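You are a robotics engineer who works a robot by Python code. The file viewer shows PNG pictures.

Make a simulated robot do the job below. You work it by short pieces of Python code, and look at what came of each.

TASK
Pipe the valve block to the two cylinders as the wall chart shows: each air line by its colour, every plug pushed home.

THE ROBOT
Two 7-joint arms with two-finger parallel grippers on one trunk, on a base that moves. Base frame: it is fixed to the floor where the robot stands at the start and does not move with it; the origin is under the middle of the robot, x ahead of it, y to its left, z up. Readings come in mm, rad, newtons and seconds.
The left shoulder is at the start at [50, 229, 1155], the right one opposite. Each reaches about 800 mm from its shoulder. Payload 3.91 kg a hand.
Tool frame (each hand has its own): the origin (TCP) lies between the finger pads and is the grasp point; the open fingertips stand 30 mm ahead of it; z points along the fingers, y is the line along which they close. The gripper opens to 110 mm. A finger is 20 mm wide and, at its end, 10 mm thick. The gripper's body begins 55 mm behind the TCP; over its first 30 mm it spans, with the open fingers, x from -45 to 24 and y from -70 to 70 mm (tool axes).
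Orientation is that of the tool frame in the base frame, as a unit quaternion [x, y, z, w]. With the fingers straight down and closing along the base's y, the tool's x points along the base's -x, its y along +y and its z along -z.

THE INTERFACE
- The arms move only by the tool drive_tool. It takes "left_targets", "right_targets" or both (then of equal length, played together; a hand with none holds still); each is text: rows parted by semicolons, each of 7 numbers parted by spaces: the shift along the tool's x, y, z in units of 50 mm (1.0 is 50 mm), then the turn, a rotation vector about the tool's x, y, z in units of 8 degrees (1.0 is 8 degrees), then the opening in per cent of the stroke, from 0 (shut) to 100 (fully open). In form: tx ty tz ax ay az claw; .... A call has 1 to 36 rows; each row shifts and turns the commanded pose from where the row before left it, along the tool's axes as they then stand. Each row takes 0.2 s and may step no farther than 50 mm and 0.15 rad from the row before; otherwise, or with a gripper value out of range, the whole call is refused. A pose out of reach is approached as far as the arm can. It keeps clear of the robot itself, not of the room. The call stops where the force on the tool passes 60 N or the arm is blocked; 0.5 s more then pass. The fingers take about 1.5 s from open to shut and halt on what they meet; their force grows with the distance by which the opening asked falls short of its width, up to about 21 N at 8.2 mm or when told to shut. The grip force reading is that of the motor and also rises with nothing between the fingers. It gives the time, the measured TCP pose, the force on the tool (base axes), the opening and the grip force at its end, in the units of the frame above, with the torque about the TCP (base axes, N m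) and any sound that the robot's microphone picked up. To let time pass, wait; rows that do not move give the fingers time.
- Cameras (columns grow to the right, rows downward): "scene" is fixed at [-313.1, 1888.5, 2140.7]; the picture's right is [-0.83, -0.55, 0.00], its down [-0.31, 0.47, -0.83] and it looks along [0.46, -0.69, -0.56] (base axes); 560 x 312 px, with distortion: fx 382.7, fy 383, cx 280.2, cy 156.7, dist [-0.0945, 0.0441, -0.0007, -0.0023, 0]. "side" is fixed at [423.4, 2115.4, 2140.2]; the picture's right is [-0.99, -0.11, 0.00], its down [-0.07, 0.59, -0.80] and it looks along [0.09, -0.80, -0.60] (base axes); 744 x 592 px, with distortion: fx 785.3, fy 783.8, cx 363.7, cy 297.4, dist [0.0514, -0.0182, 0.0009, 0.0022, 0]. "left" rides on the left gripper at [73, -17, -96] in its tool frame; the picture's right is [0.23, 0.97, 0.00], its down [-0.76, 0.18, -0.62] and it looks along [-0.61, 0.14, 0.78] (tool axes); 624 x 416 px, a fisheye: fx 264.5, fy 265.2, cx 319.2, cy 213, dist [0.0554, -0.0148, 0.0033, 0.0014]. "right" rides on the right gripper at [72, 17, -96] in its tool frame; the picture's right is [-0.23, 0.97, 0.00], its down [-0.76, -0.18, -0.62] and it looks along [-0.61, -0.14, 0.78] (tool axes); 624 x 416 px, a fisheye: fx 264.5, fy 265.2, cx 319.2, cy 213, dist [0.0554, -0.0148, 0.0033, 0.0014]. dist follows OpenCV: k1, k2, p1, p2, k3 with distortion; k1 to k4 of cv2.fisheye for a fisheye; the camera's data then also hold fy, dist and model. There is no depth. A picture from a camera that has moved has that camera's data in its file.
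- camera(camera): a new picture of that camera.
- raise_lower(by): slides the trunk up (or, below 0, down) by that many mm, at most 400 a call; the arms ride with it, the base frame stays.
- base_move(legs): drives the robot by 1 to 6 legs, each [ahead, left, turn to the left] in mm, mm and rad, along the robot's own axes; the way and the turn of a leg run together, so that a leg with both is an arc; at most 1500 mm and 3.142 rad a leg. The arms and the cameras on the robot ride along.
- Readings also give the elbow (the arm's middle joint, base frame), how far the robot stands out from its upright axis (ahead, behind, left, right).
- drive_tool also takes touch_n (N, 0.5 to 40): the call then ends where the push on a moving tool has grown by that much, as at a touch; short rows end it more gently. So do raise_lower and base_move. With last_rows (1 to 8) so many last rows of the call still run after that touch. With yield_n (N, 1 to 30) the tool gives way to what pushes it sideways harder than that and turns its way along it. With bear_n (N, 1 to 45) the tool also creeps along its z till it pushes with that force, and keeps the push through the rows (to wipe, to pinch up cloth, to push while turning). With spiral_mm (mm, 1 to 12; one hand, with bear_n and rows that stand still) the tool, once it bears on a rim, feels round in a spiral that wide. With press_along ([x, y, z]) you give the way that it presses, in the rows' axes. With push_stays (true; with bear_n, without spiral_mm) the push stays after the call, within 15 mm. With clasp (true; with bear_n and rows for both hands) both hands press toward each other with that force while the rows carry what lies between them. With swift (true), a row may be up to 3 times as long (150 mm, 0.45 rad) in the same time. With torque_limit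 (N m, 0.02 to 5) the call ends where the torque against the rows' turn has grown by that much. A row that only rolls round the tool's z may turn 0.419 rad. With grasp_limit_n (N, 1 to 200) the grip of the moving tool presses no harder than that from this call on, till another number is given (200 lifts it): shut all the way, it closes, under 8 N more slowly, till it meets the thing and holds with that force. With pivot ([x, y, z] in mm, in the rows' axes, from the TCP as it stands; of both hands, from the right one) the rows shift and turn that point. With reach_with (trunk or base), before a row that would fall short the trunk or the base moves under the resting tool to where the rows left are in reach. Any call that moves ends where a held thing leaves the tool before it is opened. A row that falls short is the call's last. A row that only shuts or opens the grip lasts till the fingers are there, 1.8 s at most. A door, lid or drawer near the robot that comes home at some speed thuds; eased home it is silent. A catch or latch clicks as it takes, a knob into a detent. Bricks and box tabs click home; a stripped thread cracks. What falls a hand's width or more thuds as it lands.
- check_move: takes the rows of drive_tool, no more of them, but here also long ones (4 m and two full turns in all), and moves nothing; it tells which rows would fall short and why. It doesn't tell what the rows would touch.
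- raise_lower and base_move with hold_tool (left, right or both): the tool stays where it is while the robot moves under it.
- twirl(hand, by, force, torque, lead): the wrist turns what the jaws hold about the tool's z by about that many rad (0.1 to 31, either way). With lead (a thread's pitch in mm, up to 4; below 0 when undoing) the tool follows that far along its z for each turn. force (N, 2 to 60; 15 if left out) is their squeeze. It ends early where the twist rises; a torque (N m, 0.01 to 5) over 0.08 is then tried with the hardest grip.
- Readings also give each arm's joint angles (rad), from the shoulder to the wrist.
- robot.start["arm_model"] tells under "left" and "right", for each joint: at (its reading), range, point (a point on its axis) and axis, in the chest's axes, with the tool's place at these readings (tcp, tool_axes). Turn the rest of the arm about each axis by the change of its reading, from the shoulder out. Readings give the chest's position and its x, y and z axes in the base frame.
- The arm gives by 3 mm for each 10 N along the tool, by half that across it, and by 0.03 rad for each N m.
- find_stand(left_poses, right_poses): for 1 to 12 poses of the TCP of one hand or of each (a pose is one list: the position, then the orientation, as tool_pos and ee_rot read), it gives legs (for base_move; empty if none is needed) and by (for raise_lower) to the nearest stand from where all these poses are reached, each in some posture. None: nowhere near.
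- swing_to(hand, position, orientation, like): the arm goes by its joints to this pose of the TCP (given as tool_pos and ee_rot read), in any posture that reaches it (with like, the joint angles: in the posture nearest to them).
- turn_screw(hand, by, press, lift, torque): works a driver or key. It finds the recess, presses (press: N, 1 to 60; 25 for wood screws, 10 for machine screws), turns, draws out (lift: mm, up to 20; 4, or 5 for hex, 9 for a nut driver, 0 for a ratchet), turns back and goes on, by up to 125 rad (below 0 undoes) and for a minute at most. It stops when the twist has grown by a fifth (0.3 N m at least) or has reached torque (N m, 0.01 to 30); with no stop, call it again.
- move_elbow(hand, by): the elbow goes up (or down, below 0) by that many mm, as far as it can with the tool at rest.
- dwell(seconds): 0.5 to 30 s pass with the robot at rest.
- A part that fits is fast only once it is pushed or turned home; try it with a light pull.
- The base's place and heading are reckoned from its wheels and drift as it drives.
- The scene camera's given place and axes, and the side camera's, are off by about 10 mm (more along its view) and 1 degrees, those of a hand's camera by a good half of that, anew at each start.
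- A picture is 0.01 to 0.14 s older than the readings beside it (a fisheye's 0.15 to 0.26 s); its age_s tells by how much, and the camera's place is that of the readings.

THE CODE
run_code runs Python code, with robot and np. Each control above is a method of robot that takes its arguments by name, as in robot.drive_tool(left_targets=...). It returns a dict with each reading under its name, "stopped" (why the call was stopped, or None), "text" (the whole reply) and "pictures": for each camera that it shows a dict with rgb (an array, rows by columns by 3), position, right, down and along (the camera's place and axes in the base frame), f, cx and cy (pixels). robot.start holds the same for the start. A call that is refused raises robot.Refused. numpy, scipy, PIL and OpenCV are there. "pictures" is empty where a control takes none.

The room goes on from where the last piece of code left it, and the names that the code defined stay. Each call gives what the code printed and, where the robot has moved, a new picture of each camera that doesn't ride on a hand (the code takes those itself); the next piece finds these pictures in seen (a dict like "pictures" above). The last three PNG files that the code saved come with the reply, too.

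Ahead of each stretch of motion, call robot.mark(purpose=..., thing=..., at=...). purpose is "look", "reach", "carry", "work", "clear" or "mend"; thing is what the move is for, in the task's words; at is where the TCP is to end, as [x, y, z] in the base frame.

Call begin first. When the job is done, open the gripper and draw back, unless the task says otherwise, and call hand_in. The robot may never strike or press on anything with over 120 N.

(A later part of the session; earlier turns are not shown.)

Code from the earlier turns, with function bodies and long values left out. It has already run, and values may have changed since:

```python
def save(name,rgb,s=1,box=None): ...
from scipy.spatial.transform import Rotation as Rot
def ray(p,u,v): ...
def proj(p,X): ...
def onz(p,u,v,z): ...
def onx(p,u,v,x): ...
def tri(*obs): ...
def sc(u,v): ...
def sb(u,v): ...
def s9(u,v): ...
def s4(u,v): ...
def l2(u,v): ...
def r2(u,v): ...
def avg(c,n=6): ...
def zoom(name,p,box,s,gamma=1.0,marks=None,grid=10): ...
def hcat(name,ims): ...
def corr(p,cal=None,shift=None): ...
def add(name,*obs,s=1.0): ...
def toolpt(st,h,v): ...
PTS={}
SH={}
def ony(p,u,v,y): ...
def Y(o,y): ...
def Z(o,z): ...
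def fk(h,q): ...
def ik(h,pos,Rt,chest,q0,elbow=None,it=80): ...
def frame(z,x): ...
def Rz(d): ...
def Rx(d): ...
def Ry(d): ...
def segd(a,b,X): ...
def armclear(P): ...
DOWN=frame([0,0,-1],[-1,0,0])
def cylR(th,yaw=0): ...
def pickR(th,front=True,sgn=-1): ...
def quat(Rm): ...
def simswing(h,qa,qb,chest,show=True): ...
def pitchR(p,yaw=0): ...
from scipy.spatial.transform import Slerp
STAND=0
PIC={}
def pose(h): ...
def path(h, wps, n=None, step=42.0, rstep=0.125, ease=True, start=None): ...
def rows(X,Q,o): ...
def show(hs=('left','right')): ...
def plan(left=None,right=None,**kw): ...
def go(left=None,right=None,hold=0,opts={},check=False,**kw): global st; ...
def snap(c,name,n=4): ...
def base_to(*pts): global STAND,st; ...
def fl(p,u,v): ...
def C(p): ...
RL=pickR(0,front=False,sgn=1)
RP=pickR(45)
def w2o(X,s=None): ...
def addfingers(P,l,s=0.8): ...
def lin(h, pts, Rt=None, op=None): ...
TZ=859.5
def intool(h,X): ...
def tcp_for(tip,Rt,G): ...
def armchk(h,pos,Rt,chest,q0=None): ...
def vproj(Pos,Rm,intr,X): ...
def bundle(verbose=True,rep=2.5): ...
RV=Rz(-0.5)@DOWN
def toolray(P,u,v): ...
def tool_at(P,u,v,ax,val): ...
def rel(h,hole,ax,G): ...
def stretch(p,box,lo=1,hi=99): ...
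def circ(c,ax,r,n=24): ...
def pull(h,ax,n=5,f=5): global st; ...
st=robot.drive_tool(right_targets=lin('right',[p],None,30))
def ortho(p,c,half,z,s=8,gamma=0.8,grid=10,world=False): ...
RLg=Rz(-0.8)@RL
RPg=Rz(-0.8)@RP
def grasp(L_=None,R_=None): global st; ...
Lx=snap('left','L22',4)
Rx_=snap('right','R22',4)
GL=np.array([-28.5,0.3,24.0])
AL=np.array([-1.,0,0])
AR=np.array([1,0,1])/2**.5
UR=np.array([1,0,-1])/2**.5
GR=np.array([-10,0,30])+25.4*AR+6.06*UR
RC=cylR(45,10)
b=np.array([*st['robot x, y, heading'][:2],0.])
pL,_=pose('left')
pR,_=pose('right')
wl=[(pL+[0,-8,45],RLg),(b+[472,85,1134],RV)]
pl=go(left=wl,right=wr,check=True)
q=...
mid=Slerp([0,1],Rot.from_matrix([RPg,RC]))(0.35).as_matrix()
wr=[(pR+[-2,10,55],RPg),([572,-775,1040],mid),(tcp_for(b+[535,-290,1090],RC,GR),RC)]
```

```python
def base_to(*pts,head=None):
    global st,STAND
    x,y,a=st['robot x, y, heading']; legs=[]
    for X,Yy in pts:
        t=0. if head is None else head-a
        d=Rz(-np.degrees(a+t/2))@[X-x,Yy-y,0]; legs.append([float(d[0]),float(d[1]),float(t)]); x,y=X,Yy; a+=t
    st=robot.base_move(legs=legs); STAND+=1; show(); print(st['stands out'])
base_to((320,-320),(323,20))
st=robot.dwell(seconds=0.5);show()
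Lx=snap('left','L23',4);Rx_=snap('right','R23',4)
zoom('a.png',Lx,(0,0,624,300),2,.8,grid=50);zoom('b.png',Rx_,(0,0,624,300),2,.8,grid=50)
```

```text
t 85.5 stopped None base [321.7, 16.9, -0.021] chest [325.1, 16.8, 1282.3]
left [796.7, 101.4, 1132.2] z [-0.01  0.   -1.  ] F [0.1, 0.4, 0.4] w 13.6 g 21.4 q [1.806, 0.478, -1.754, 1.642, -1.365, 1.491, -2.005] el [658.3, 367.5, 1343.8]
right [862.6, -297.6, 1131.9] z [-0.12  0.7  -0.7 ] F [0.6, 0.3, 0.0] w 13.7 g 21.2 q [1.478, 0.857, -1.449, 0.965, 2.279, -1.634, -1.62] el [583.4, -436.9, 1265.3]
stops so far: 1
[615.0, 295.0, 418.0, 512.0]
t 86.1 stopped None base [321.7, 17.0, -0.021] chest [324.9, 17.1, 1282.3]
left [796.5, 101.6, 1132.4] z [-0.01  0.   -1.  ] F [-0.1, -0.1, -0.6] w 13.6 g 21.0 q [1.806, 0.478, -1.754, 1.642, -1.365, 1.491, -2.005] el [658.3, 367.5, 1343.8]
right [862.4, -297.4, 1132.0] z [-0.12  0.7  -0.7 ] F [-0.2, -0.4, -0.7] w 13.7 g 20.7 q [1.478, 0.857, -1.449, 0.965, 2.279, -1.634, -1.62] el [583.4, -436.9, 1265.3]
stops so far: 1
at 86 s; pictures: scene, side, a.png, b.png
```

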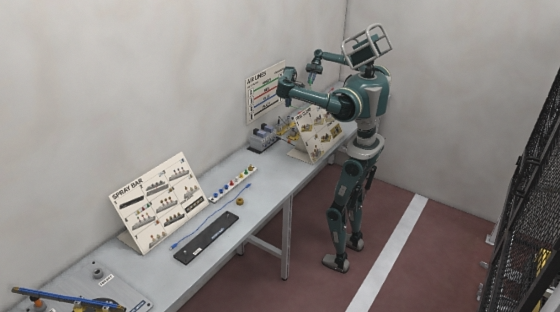

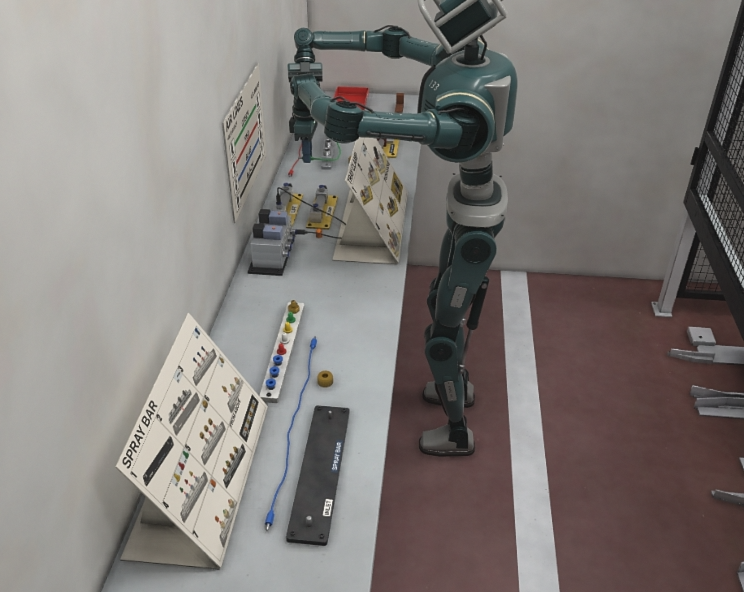

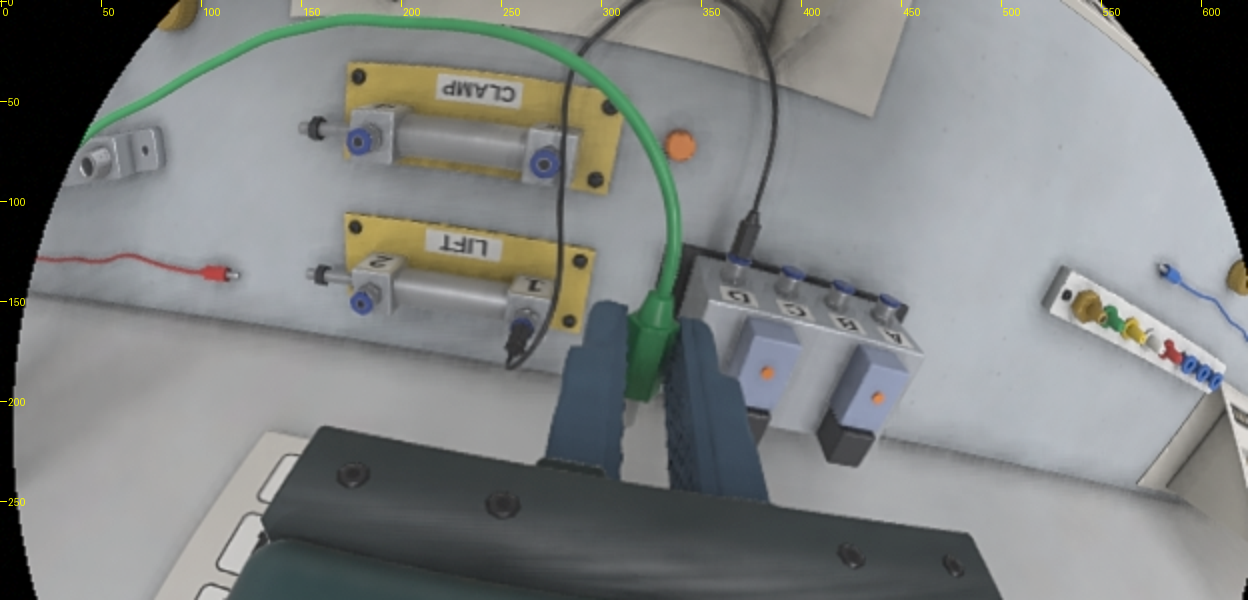

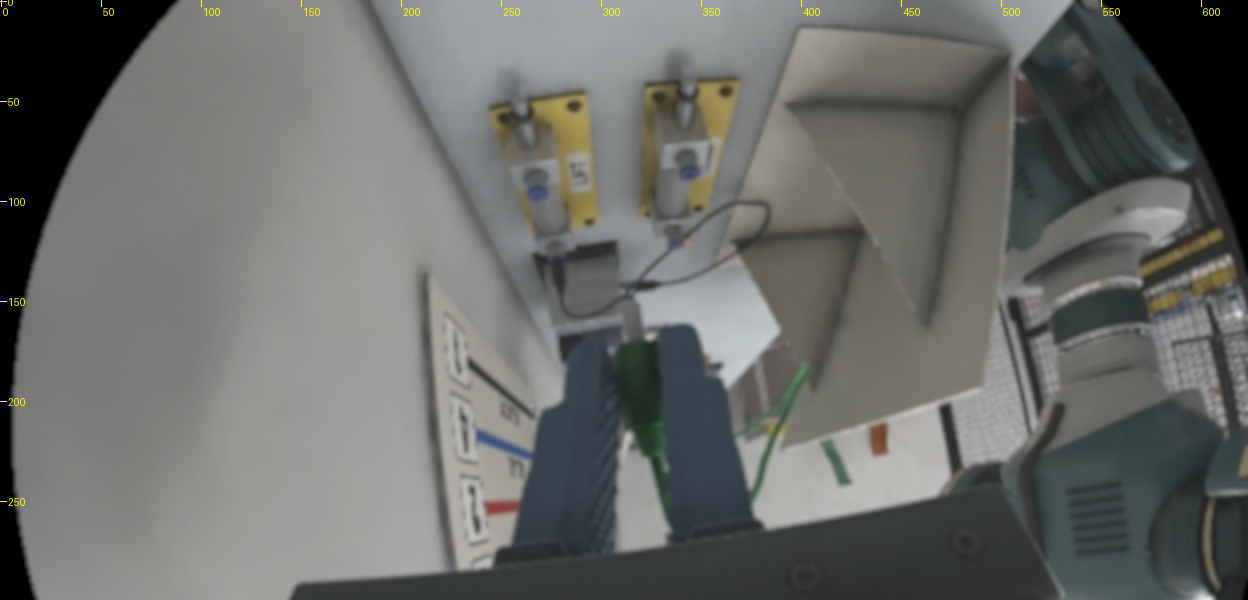

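```python
def blob(p,u,v,r=4,kind='dark'):
    a=p['rgb'].astype(float)
    g={'dark':-a[...,:2].mean(2),'hole':-a[...,2],'orange':a[...,0]-a[...,2]}[kind]
    for it in range(6):
        V,U=np.mgrid[int(v)-r-2:int(v)+r+3,int(u)-r-2:int(u)+r+3]; m=np.clip(r+.5-np.hypot(U-u,V-v),0,1); G=g[V.clip(0,415),U.clip(0,623)]
        lo,hi=np.percentile(G[m>0],[10,97]); w=np.clip((G-(lo+0.45*(hi-lo)))/(0.3*(hi-lo)),0,1)*m
        u,v=(w*U).sum()/w.sum(),(w*V).sum()/w.sum()
    return u,v
def reg(p,l,s=.6):
    out=[]
    for n,u,v,r in l:
        k='hole' if n[0]=='h' else 'orange' if n[0]=='o' else 'dark'
        a,b=blob(p,u,v,r,k); add(n,(p,a,b),s=s); out.append((a,b)); print(n,round(a,1),round(b,1),end='; ')
    print(); return np.array(out)
L23=PIC['L23'];R23=PIC['R23']
m=reg(L23,[('bC_ff',179,38,6),('bC_nb',297,89.5,6),('bL_far',177,113,5),('bL_nf',290,130,5),('bL_nb',284,160,5),('h3',271.5,81.5,4),('h4',178.5,70.5,3),('h2',180,151,3),('oC',383,186,5),('oA',438.5,198.5,5)])
m2=reg(R23,[('bC_ff',362.5,45,5),('bL_far',286.5,52.5,5),('bL_nf',294,110.5,4)],s=.8)
bundle()
zoom('a.png',L23,(160,20,470,230),5,.8,np.vstack([m,proj(C(L23),[PTS[n] for n in ('hA','hB','hC')])]),grid=20)
```

```text
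bC_ff 178.9 37.9; bC_nb 297.2 89.5; bL_far 177.3 113.2; bL_nf 289.6 130.1; bL_nb 284.0 160.2; h3 271.6 81.9; h4 178.4 70.6; h2 179.9 151.7; oC 383.3 186.1; oA 438.8 198.7; 
bC_ff 362.5 45.0; bL_far 286.5 52.7; bL_nf 294.2 110.7; 
  res redA left L1 [0.83 2.38]
  res h3 left L11 [-0.43 -0.95]
  res fix right None [ 3.6  -0.42]
  res fix right None [4.37 0.54]
  res fix right None [1.43 1.7 ]
rms 0.72 L [ -2.01   6.63 -12.06   0.05  -0.18  -0.13] R [-1.31 -0.41 -6.3   0.36  0.56 -0.41] stand [ 9.16 -4.51  0.77]
hA [831.23 299.06 902.08] [825.9  296.78 902.08]
hB [831.73 258.61 902.11] [825.85 256.33 902.11]
hC [832.66 217.9  901.81] [826.24 215.61 901.81]
hD [832.31 178.07 902.22] [825.34 175.79 902.22]
cA [834.23 298.64 901.25] [828.89 296.32 901.25]
cB [834.37 258.01 901.27] [828.49 255.7  901.27]
cC [834.28 217.82 901.68] [827.85 215.5  901.68]
cD [834.69 177.75 901.89] [827.72 175.44 901.89]
h1 [911.82  43.66 920.22] [903.03  40.32 920.22]
h2 [912.35 -76.24 920.24] [901.94 -79.58 920.24]
h3 [796.6   42.52 920.27] [787.81  40.73 920.27]
h4 [798.39 -77.11 919.72] [787.97 -78.91 919.72]
cardTN [ 670.11  249.22 1123.07] [ 664.13  249.12 1123.07]
at 86 s; pictures: a.png
```

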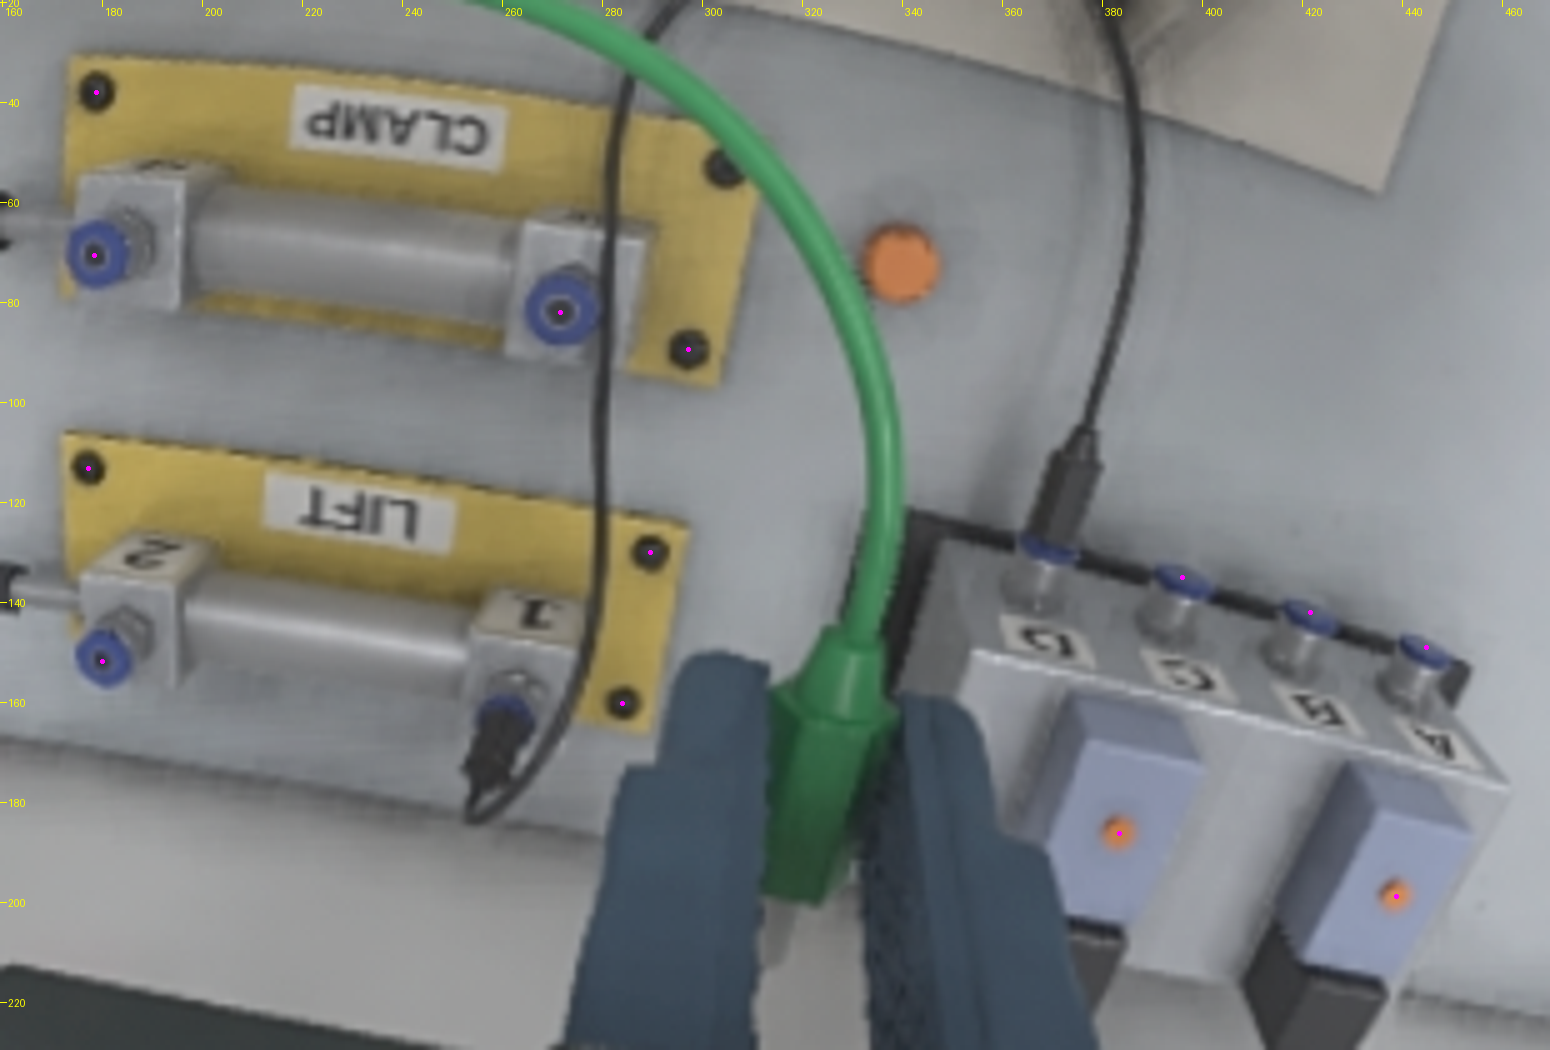

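```python
yaw=-SH[STAND][2]; RV=Rz(yaw)@DOWN; ax=RV@AL
hole=w2o(PTS['hA'])+[0,0,1.0]
wl=[(tcp_for(hole+[-6,-45,130],RV,GL),RV),(tcp_for(hole+[-9,-1,25],RV,GL),RV),(tcp_for(hole-7*ax,RV,GL),RV)]
wr=[(tcp_for([815,-110,1070],RC,GR),RC),(tcp_for([800,-45,1015],RC,GR),RC)]
pl=go(left=wl,right=wr,check=True,step=34)
print([round(np.linalg.norm(pl['left'][0][i]+pl['left'][1][i].apply(GL-47*AL)-pl['right'][0][i]-pl['right'][1][i].apply(GR-47*AR))) for i in range(len(pl['left'][0]))])
armchk('right',wr[-1][0],RC,st['chest position']);armchk('right',tcp_for(w2o(PTS['h3'])-[0,0,12],RC,GR),RC,st['chest position'])
```

```text
every row is in reach
[388, 392, 397, 401, 404, 404, 402, 400, 399, 395, 387, 379]
right [ 804.  -67. 1055.] [ 1.67  0.68 -2.01  1.56  2.5  -0.84 -1.38] 0.0 0.0 el [ 626. -394. 1298.] wr [ 827. -199. 1189.] (267, 161)
right [792.  19. 948.] [ 1.45  0.41 -2.06  1.39  2.52 -0.61 -1.43] 0.0 0.0 el [ 663. -320. 1239.] wr [ 815. -113. 1082.] (187, 89)
at 86 s; pictures: scene, side
```

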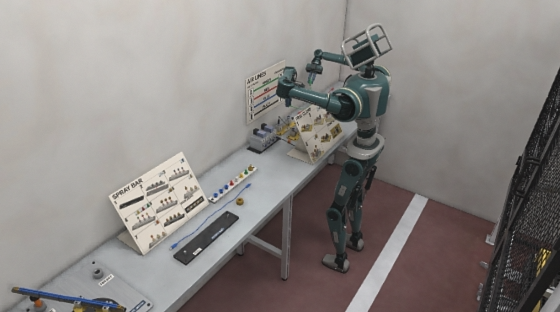

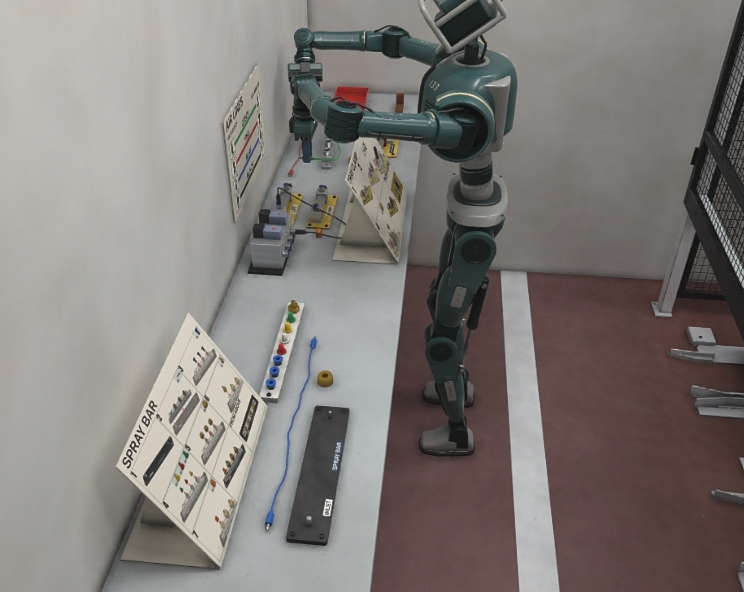

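```python
go(left=wl,right=wr,step=34,hold=2)
Lx=snap('left','L24',8);Rx_=snap('right','R24',6)
tip=toolpt(st,'left',GL);print(rel('left',hole,ax,GL))
zoom('a.png',Lx,(0,0,624,300),2,.8,grid=50)
b1=(295,185,340,240)
hs=w2o(PTS['hA'])
hcat('b.png',[zoom(None,stretch(Lx,b1),b1,16,1,grid=5),zoom(None,stretch(Lx,b1),b1,16,1,np.vstack([proj(corr(Lx),circ(hs,ax,8)),proj(corr(Lx),circ(tip,ax,3))]),grid=5)])
zoom('c.png',Lx,(100,170,290,240),8,.7,proj(C(Lx),[PTS[n] for n in ('hB','hC')]))
```

```text
t 88.8 stopped None base [321.7, 17.0, -0.021] chest [325.0, 17.2, 1277.3]
left [791.1, 298.3, 927.9] z [ 0.01  0.   -1.  ] F [0.1, -0.3, 0.3] w 13.6 g 20.7 q [1.456, 0.909, -1.923, 1.642, -1.688, 1.133, -2.368] el [585.2, 472.9, 1247.3]
right [802.5, -65.3, 1055.3] z [-0.13  0.7  -0.71] F [-1.0, 0.7, 0.7] w 13.7 g 21.0 q [1.349, 0.709, -1.527, 1.543, 2.115, -1.049, -1.155] el [610.5, -404.7, 1224.5]
left joints allow a turn about the tool's z of: [0.524, -5.411] | right joints allow a turn about the tool's z of: [4.538, -1.92] | stops so far: 1
('depth -6.2', 'off', array([0.02, 1.33, 0.99]))
at 89 s; pictures: scene, side, a.png, b.png, c.png
```

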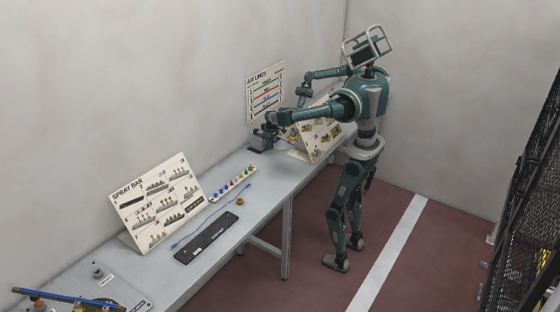

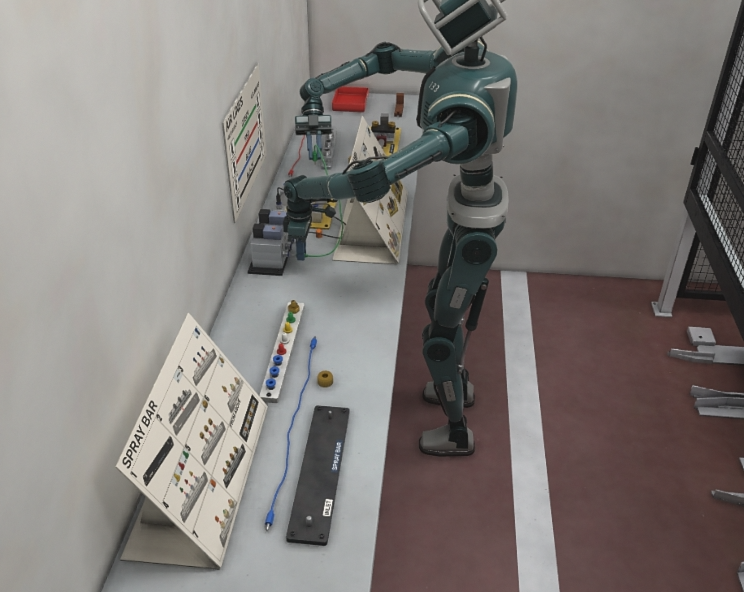

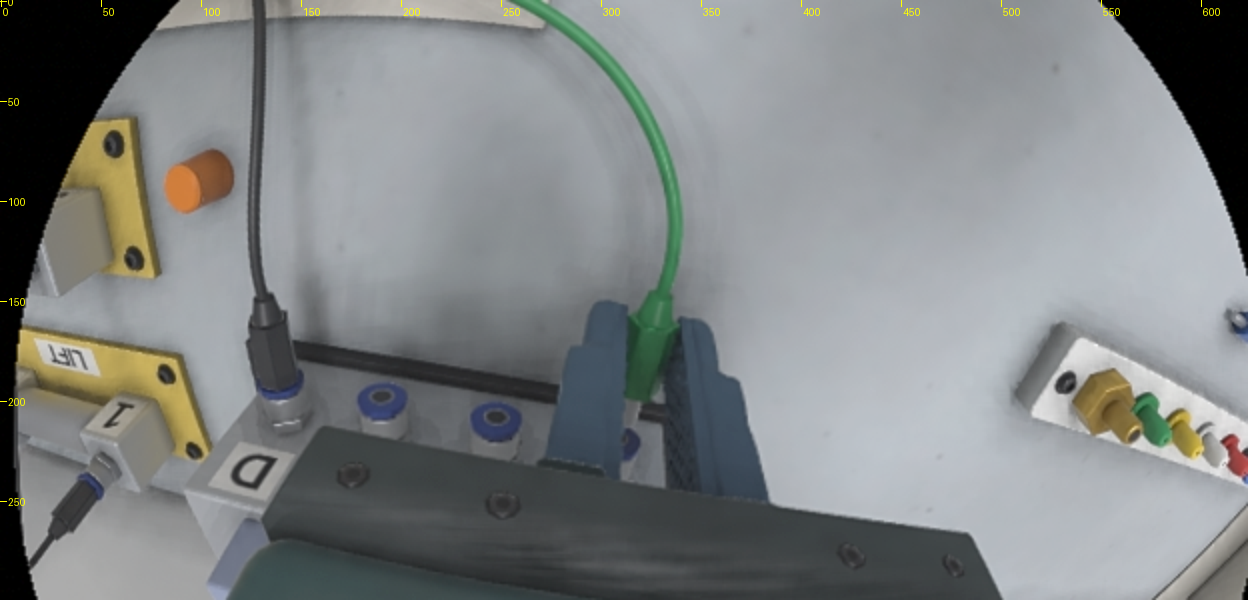

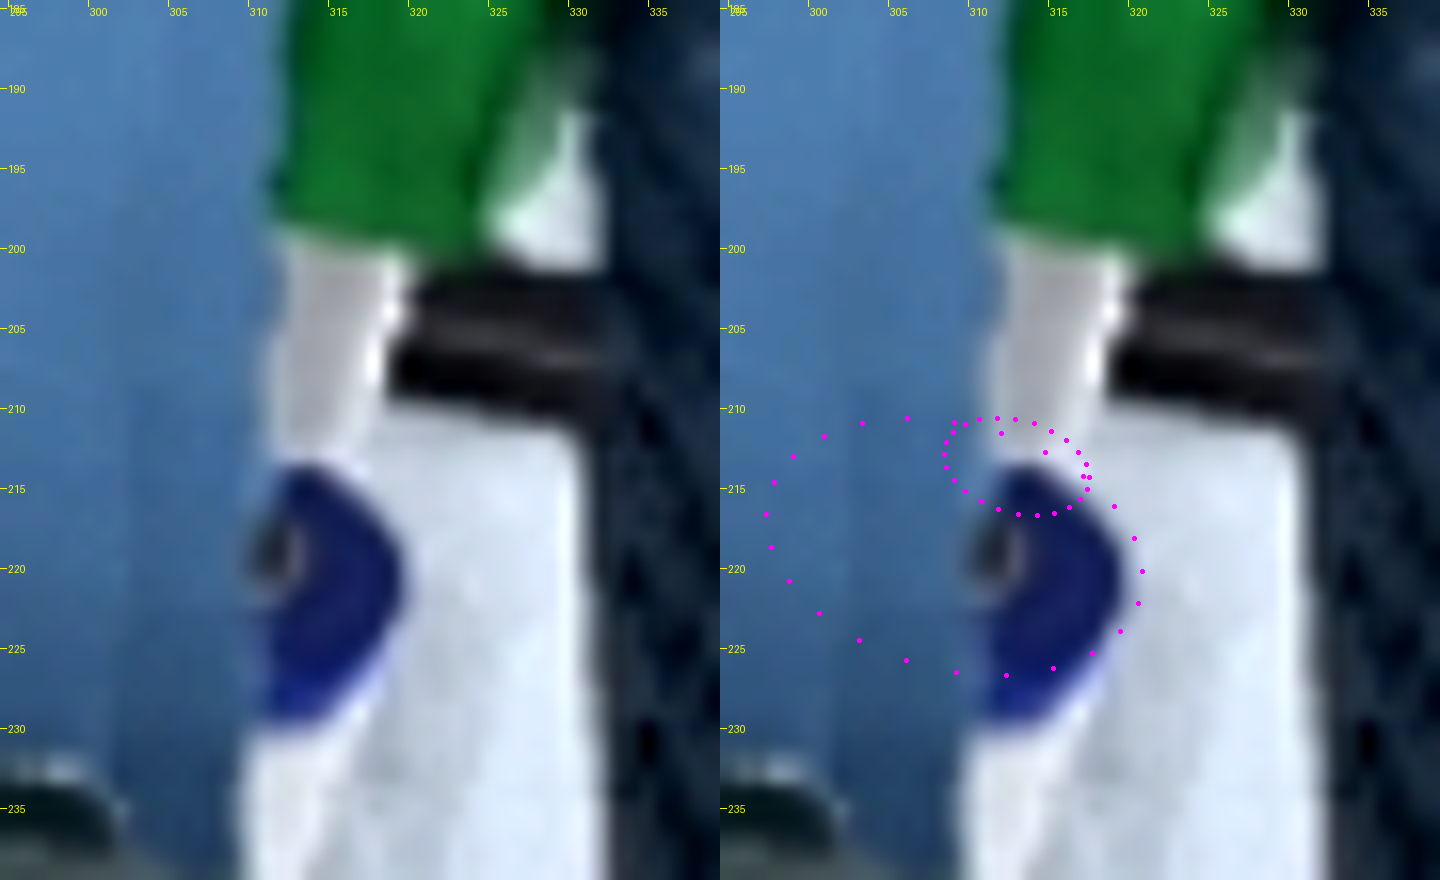

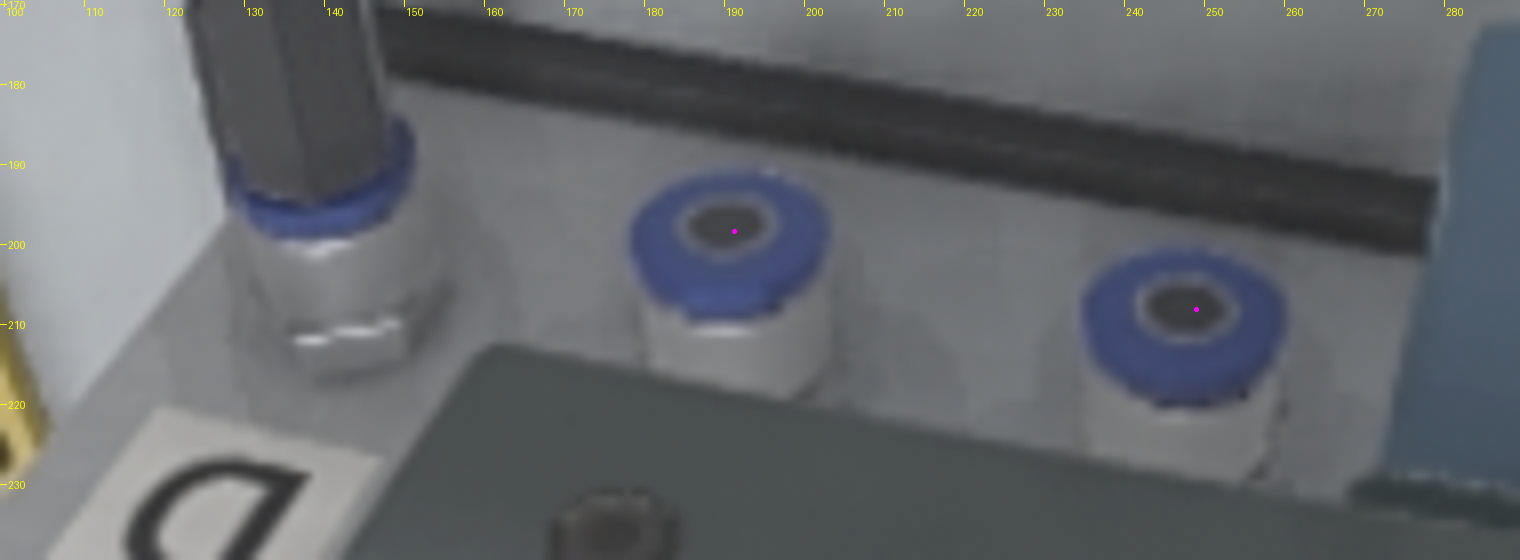

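```python
L24=PIC['L24']
add('hB',(L24,247.4,207.8),s=.5);add('hC',(L24,190.1,197.6),s=.5)
def press(h,A,G,f=18,sp=3.5):
    global st
    st=robot.drive_tool(**{h+'_targets':'0 0 0 0 0 0 0; 0 0 0 0 0 0 0'},bear_n=f,spiral_mm=sp,press_along=[float(v) for v in A],pivot=[float(v) for v in G]);show([h]);print(rel(h,hole,ax,G),st[h+'_ft_torque'])
robot.mark(purpose='work',thing='green air line, plug into valve port A',at=[float(v) for v in tcp_for(hole+13*ax,RV,GL)])
p,Rm=pose('left')
st=robot.drive_tool(left_targets=lin('left',[p+3.5*ax+[0,-1.4,0.2]]));print(rel('left',hole,ax,GL))
press('left',AL,GL)
Lx=snap('left','L25',4)
zoom('a.png',Lx,(285,140,355,240),8,.6)
```

```text
('depth -3.0', 'off', array([-0.01, -0.83,  1.93]))
t 93.1 stopped stopped in row 2 (left hand): it sank and bears again, or is held from two sides; the commanded pose is now the measured one base [321.9, 17.0, -0.021] chest [324.8, 17.1, 1277.7]
left [813.2, 295.6, 928.8] z [-0.02  0.   -1.  ] F [-3.1, -0.6, 0.7] w 13.6 g 21.2 q [1.457, 0.84, -1.922, 1.522, -1.621, 1.148, -2.435] el [600.5, 461.6, 1247.7]
left joints allow a turn about the tool's z of: [0.524, -5.411] | the left tool went since the first touch: [9.5, -0.2, 0.2] | heard: snap | stops so far: 1 | stopped in row 2 (left hand): it sank and bears again, or is held from two sides; the commanded pose is now the measured one
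('depth 15.4', 'off', array([-0.01, -1.03,  1.21])) [0.01, 0.04, -0.01]
at 93 s; pictures: scene, side, a.png
```

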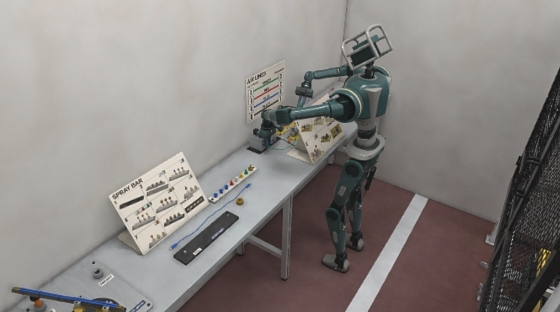

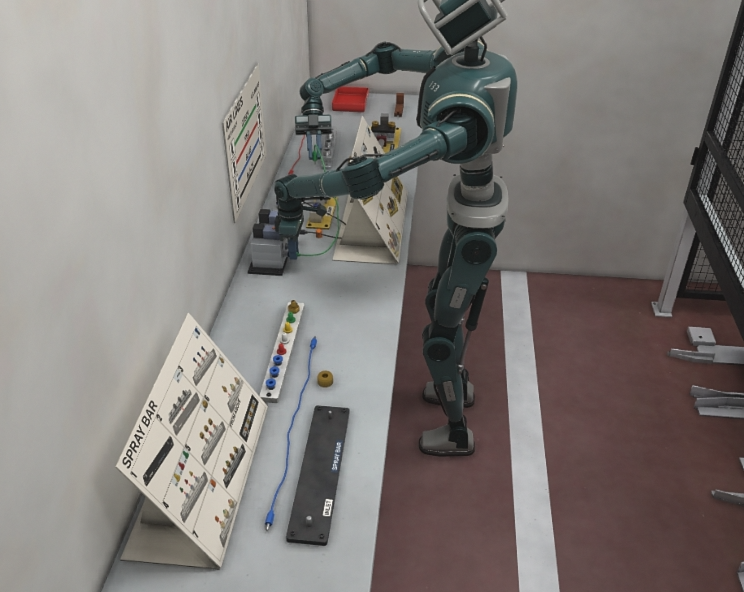

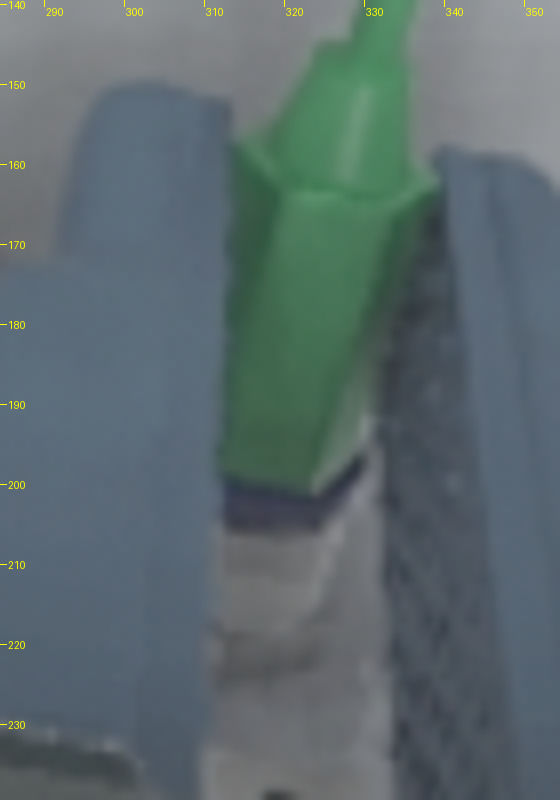

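```python
p0=pose('left')[0]
pull('left',ax)
held=st['stopped'] is not None and abs((pose('left')[0]-p0)@ax)<1.5
if held:
    robot.mark(purpose='clear',thing='green air line, valve port A',at=[810,230,1134])
    p,Rm=pose('left')
    st=robot.drive_tool(left_targets=lin('left',[p],None,28))
    hole=w2o(PTS['h3'])+[-0.5,0.5,0];ax=np.array([0,0,-1.])
    robot.mark(purpose='carry',thing='green air line, plug for cylinder port 3',at=[float(v) for v in tcp_for(hole-8*ax,RC,GR)])
    wl=[(p+[-3,0,45],RV),([810,230,1134],RV,32)]
    wr=[(tcp_for(hole+[1,-10,45],RC,GR),RC),(tcp_for(hole+[0,0,9],RC,GR),RC)]
    go(left=wl,right=wr,step=30,hold=2)
    Lx=snap('left','L26',8);Rx_=snap('right','R26',8)
    tip=toolpt(st,'right',GR);print(rel('right',hole,ax,GR))
    zoom('a.png',Lx,(0,0,624,300),2,.8,grid=50)
    b=(280,110,360,190);u,v=proj(corr(Lx),hole).astype(int);b2=(u-35,v-25,u+20,v+30)
    hcat('b.png',[zoom(None,Rx_,b,10,.7,np.vstack([proj(corr(Rx_),circ(hole,ax,8)),proj(corr(Rx_),circ(tip,ax,3))])),zoom(None,Lx,b2,14,.7,np.vstack([proj(corr(Lx),circ(hole,ax,8)),proj(corr(Lx),[tip-ax*k for k in (0,14,38)])]),grid=5)])
```

```text
t 94.8 stopped stopped in row 5 (left hand): the force on the tool changed by as much as was asked; the commanded pose now lies on the row's line, as far along as the tool got base [321.6, 17.1, -0.021] chest [325.1, 17.3, 1277.7]
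left [813.1, 295.7, 928.8] z [-0.01  0.   -1.  ] F [-0.2, -0.8, 0.7] w 13.6 g 20.5 q [1.457, 0.841, -1.92, 1.527, -1.627, 1.147, -2.433] el [597.1, 458.8, 1246.1]
left joints allow a turn about the tool's z of: [0.524, -5.411] | stops so far: 1 | stopped in row 5 (left hand): the force on the tool changed by as much as was asked; the commanded pose now lies on the row's line, as far along as the tool got
moved -0.10134305649486668
t 97.8 stopped None base [321.7, 17.1, -0.021] chest [324.3, 18.4, 1278.4]
left [810.4, 230.9, 1134.5] z [ 0.  0. -1.] F [-0.1, -0.3, 0.8] w 31.7 g 0.0 q [1.805, 0.798, -1.747, 1.686, -1.412, 1.546, -2.271] el [604.0, 446.9, 1330.0]
right [793.0, 20.4, 970.1] z [-0.13  0.7  -0.71] F [0.2, -0.3, 0.1] w 13.7 g 20.7 q [1.208, 0.471, -1.588, 1.414, 1.991, -0.866, -1.126] el [633.1, -341.7, 1174.0]
left joints allow a turn about the tool's z of: [0.698, -5.411] | right joints allow a turn about the tool's z of: [4.538, -1.92] | stops so far: 1
('depth -10.3', 'off', array([1.71, 1.05, 0.  ]))
at 98 s; pictures: scene, side, a.png, b.png
```

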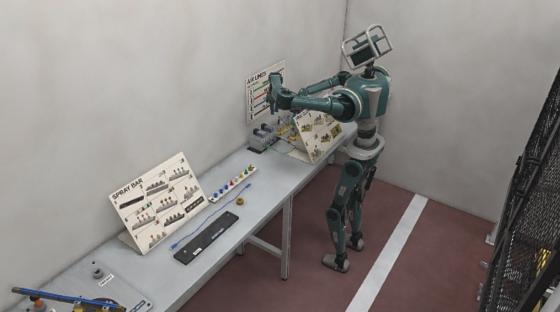

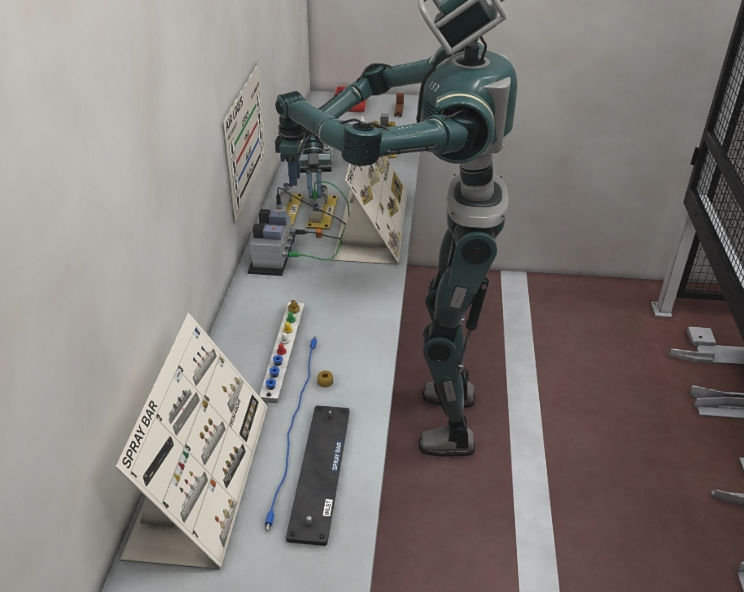

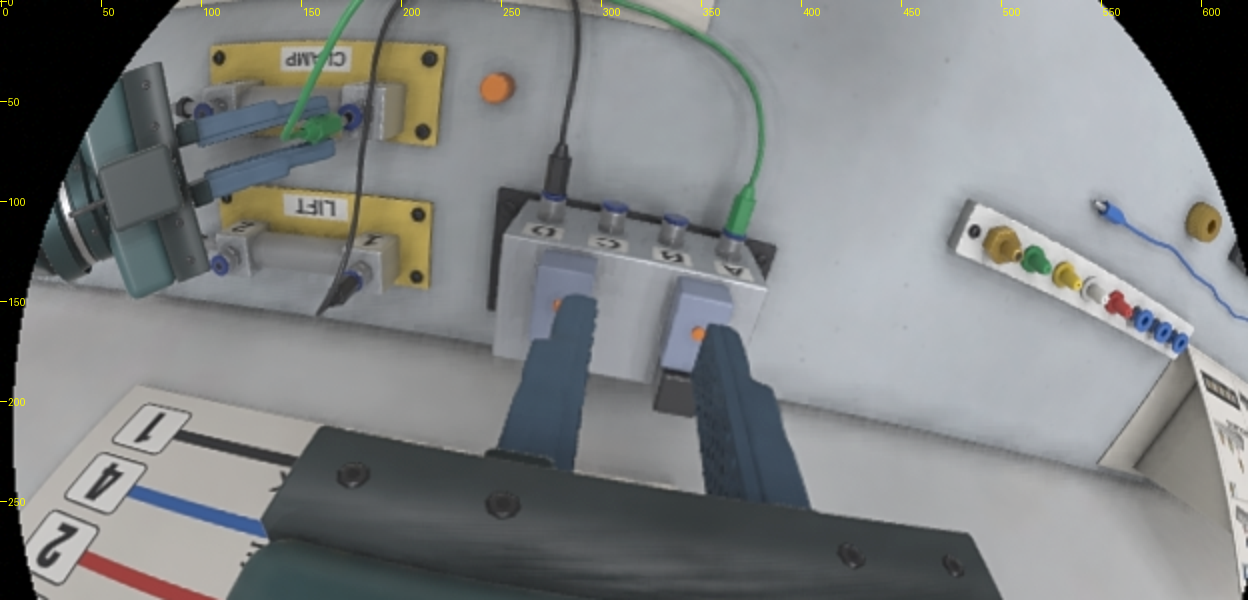

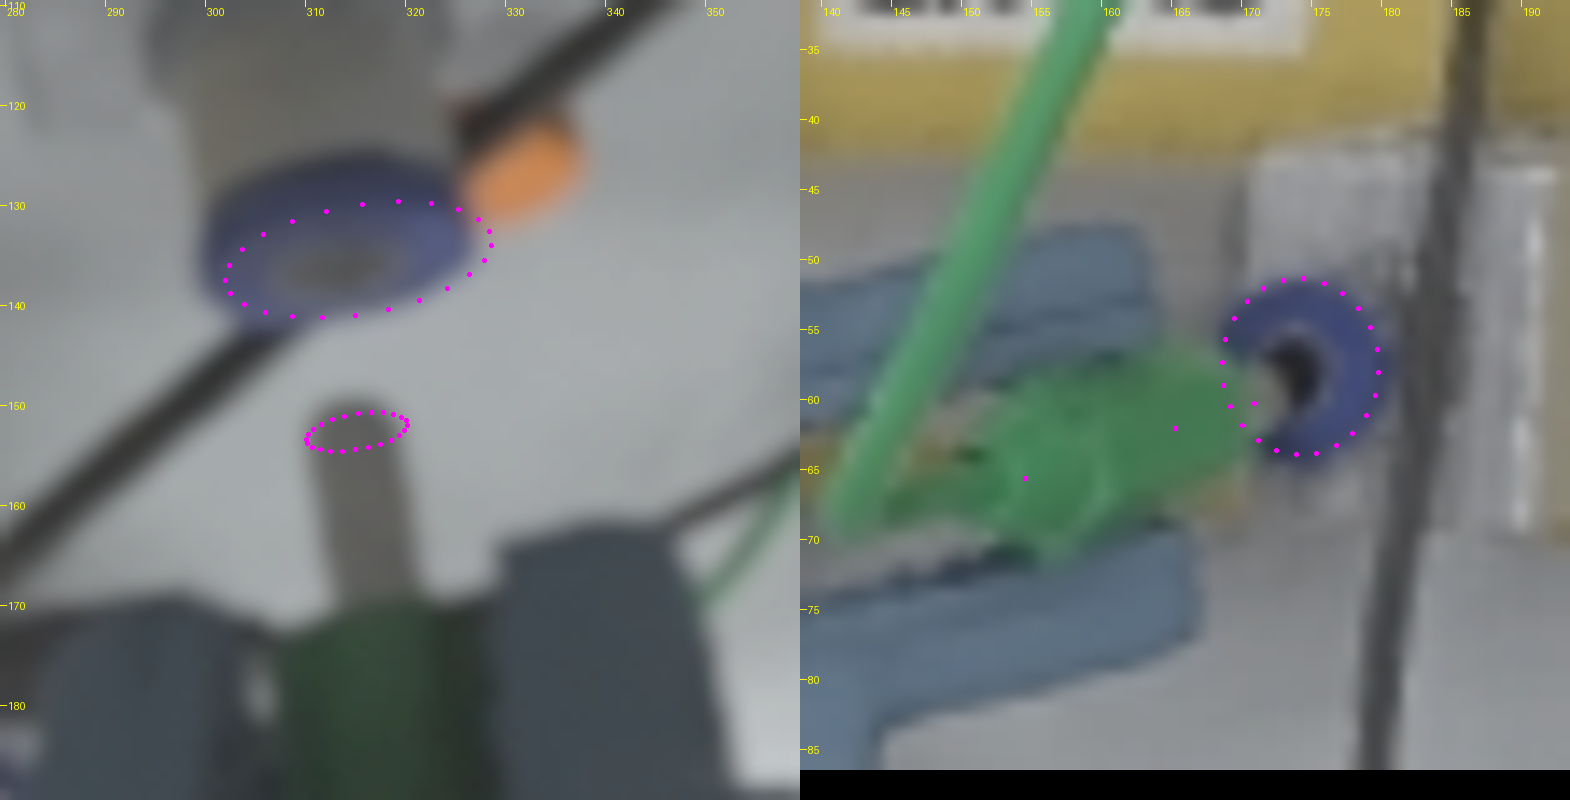

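```python
robot.mark(purpose='work',thing='green air line, plug into cylinder port 3',at=[float(v) for v in tcp_for(hole+13*ax,RC,GR)])
p,Rm=pose('right')
st=robot.drive_tool(right_targets=lin('right',[p+[0.3,-0.3,-6]]));print(rel('right',hole,ax,GR))
press('right',AR,GR)
Rx_=snap('right','R27',4)
zoom('a.png',Rx_,(280,130,360,230),8,.6)
```

```text
('depth -3.6', 'off', array([2.5 , 1.25, 0.  ]))
t 101.6 stopped stopped in row 2 (right hand): it sank and bears again, or is held from two sides; the commanded pose is now the measured one base [321.7, 17.0, -0.021] chest [324.0, 17.0, 1278.3]
right [793.1, 18.1, 948.1] z [-0.13  0.71 -0.69] F [-1.8, -1.3, 1.6] w 13.7 g 21.0 q [1.143, 0.461, -1.564, 1.367, 1.991, -0.862, -1.194] el [629.0, -335.7, 1159.7]
right joints allow a turn about the tool's z of: [4.538, -1.745] | the right tool went since the first touch: [-1.4, -1.0, -13.4] | heard: snap | stops so far: 1 | stopped in row 2 (right hand): it sank and bears again, or is held from two sides; the commanded pose is now the measured one
('depth 11.2', 'off', array([ 1.65, -0.37,  0.  ])) [0.02, 0.07, 0.04]
at 102 s; pictures: scene, side, a.png
```

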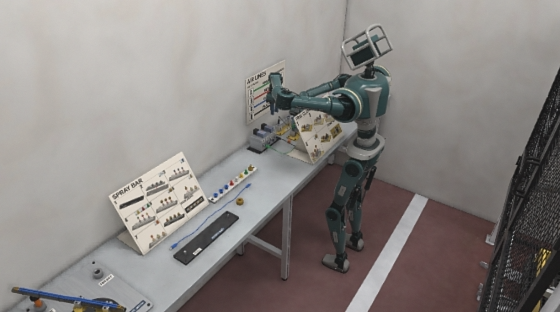

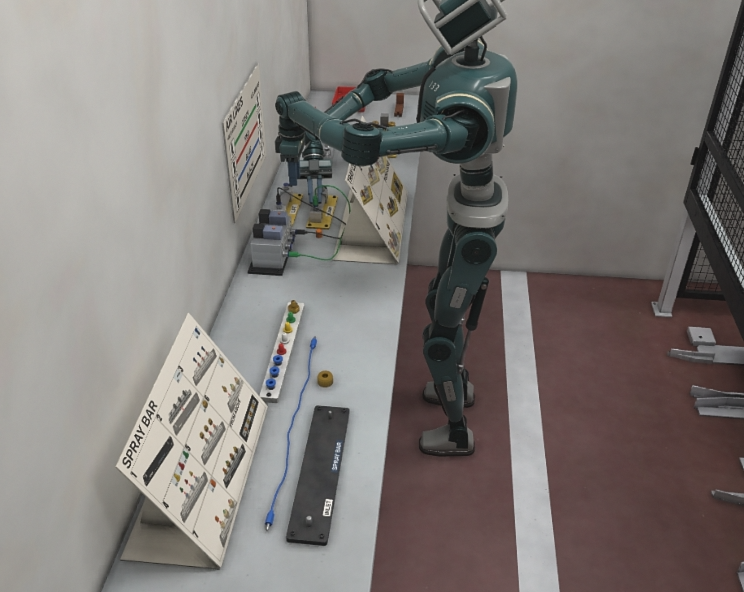

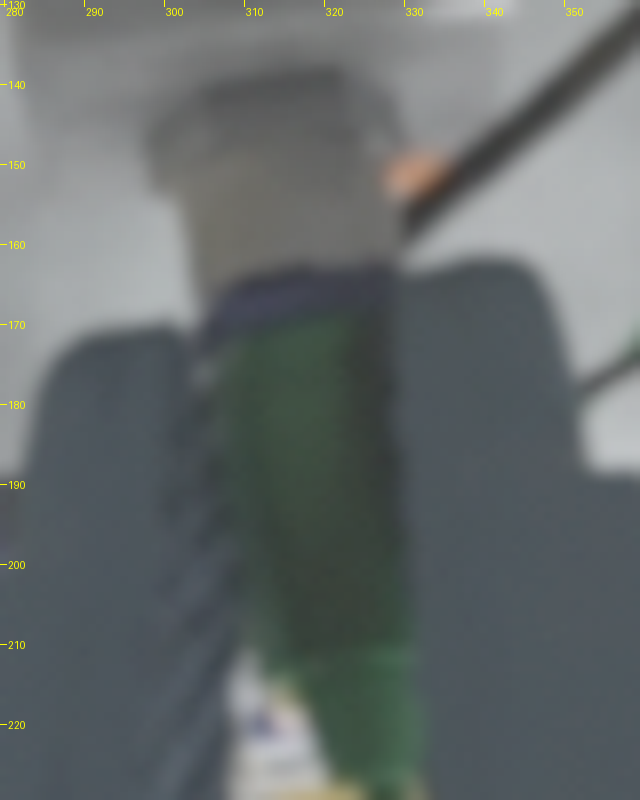

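```python
p0=pose('right')[0]
pull('right',ax)
held=st['stopped'] is not None and abs((pose('right')[0]-p0)@ax)<1.5
if held:
    robot.mark(purpose='clear',thing='green air line, cylinder port 3',at=[850,-320,1050])
    p,Rm=pose('right')
    st=robot.drive_tool(right_targets=lin('right',[p],None,30))
    RLg=Rz(-0.8)@RL;RPg=Rz(-0.8)@RP
    wr=[(p-45*Rm[:,2]+[0,0,8],Rm),([825,-130,1050],Rz(4)@cylR(65)),([850,-320,1050],RPg,48)]
    wl=[([852,175,1100],RLg,48)]
    go(left=wl,right=wr);print(st['stands out'])
    Lx=snap('left','L28',4);Rx_=snap('right','R28',4)
    zoom('a.png',Lx,(0,0,624,300),2,.8,grid=50);zoom('b.png',Rx_,(0,0,624,300),2,.8,grid=50)
```

```text
t 103.2 stopped stopped in row 5 (right hand): the force on the tool changed by as much as was asked; the commanded pose now lies on the row's line, as far along as the tool got base [321.7, 17.0, -0.021] chest [324.0, 17.1, 1278.7]
right [793.2, 18.4, 948.3] z [-0.13  0.7  -0.7 ] F [-3.0, -1.9, -0.7] w 13.7 g 21.4 q [1.147, 0.456, -1.566, 1.361, 1.986, -0.869, -1.187] el [629.3, -336.3, 1160.0]
right joints allow a turn about the tool's z of: [4.538, -1.745] | stops so far: 1 | stopped in row 5 (right hand): the force on the tool changed by as much as was asked; the commanded pose now lies on the row's line, as far along as the tool got
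moved -0.1999999999999318
t 108.0 stopped None base [321.7, 17.1, -0.021] chest [324.3, 17.4, 1278.0]
left [854.3, 175.1, 1099.7] z [-0.  0. -1.] F [-0.5, -0.5, 0.9] w 48.1 g 0.1 q [1.758, 0.564, -1.817, 1.456, -1.396, 1.447, -0.709] el [650.8, 392.7, 1323.3]
right [847.7, -321.5, 1049.5] z [-0.01 -0.71 -0.71] F [0.5, -0.1, -0.1] w 47.9 g 0.2 q [1.695, 0.553, -2.082, 1.41, 1.236, -1.745, -0.714] el [639.7, -365.3, 1301.0]
left joints allow a turn about the tool's z of: [2.269, -3.84] | right joints allow a turn about the tool's z of: [3.84, -2.269] | stops so far: 1
[586.0, 295.0, 448.0, 451.0]
at 108 s; pictures: scene, side, a.png, b.png
```

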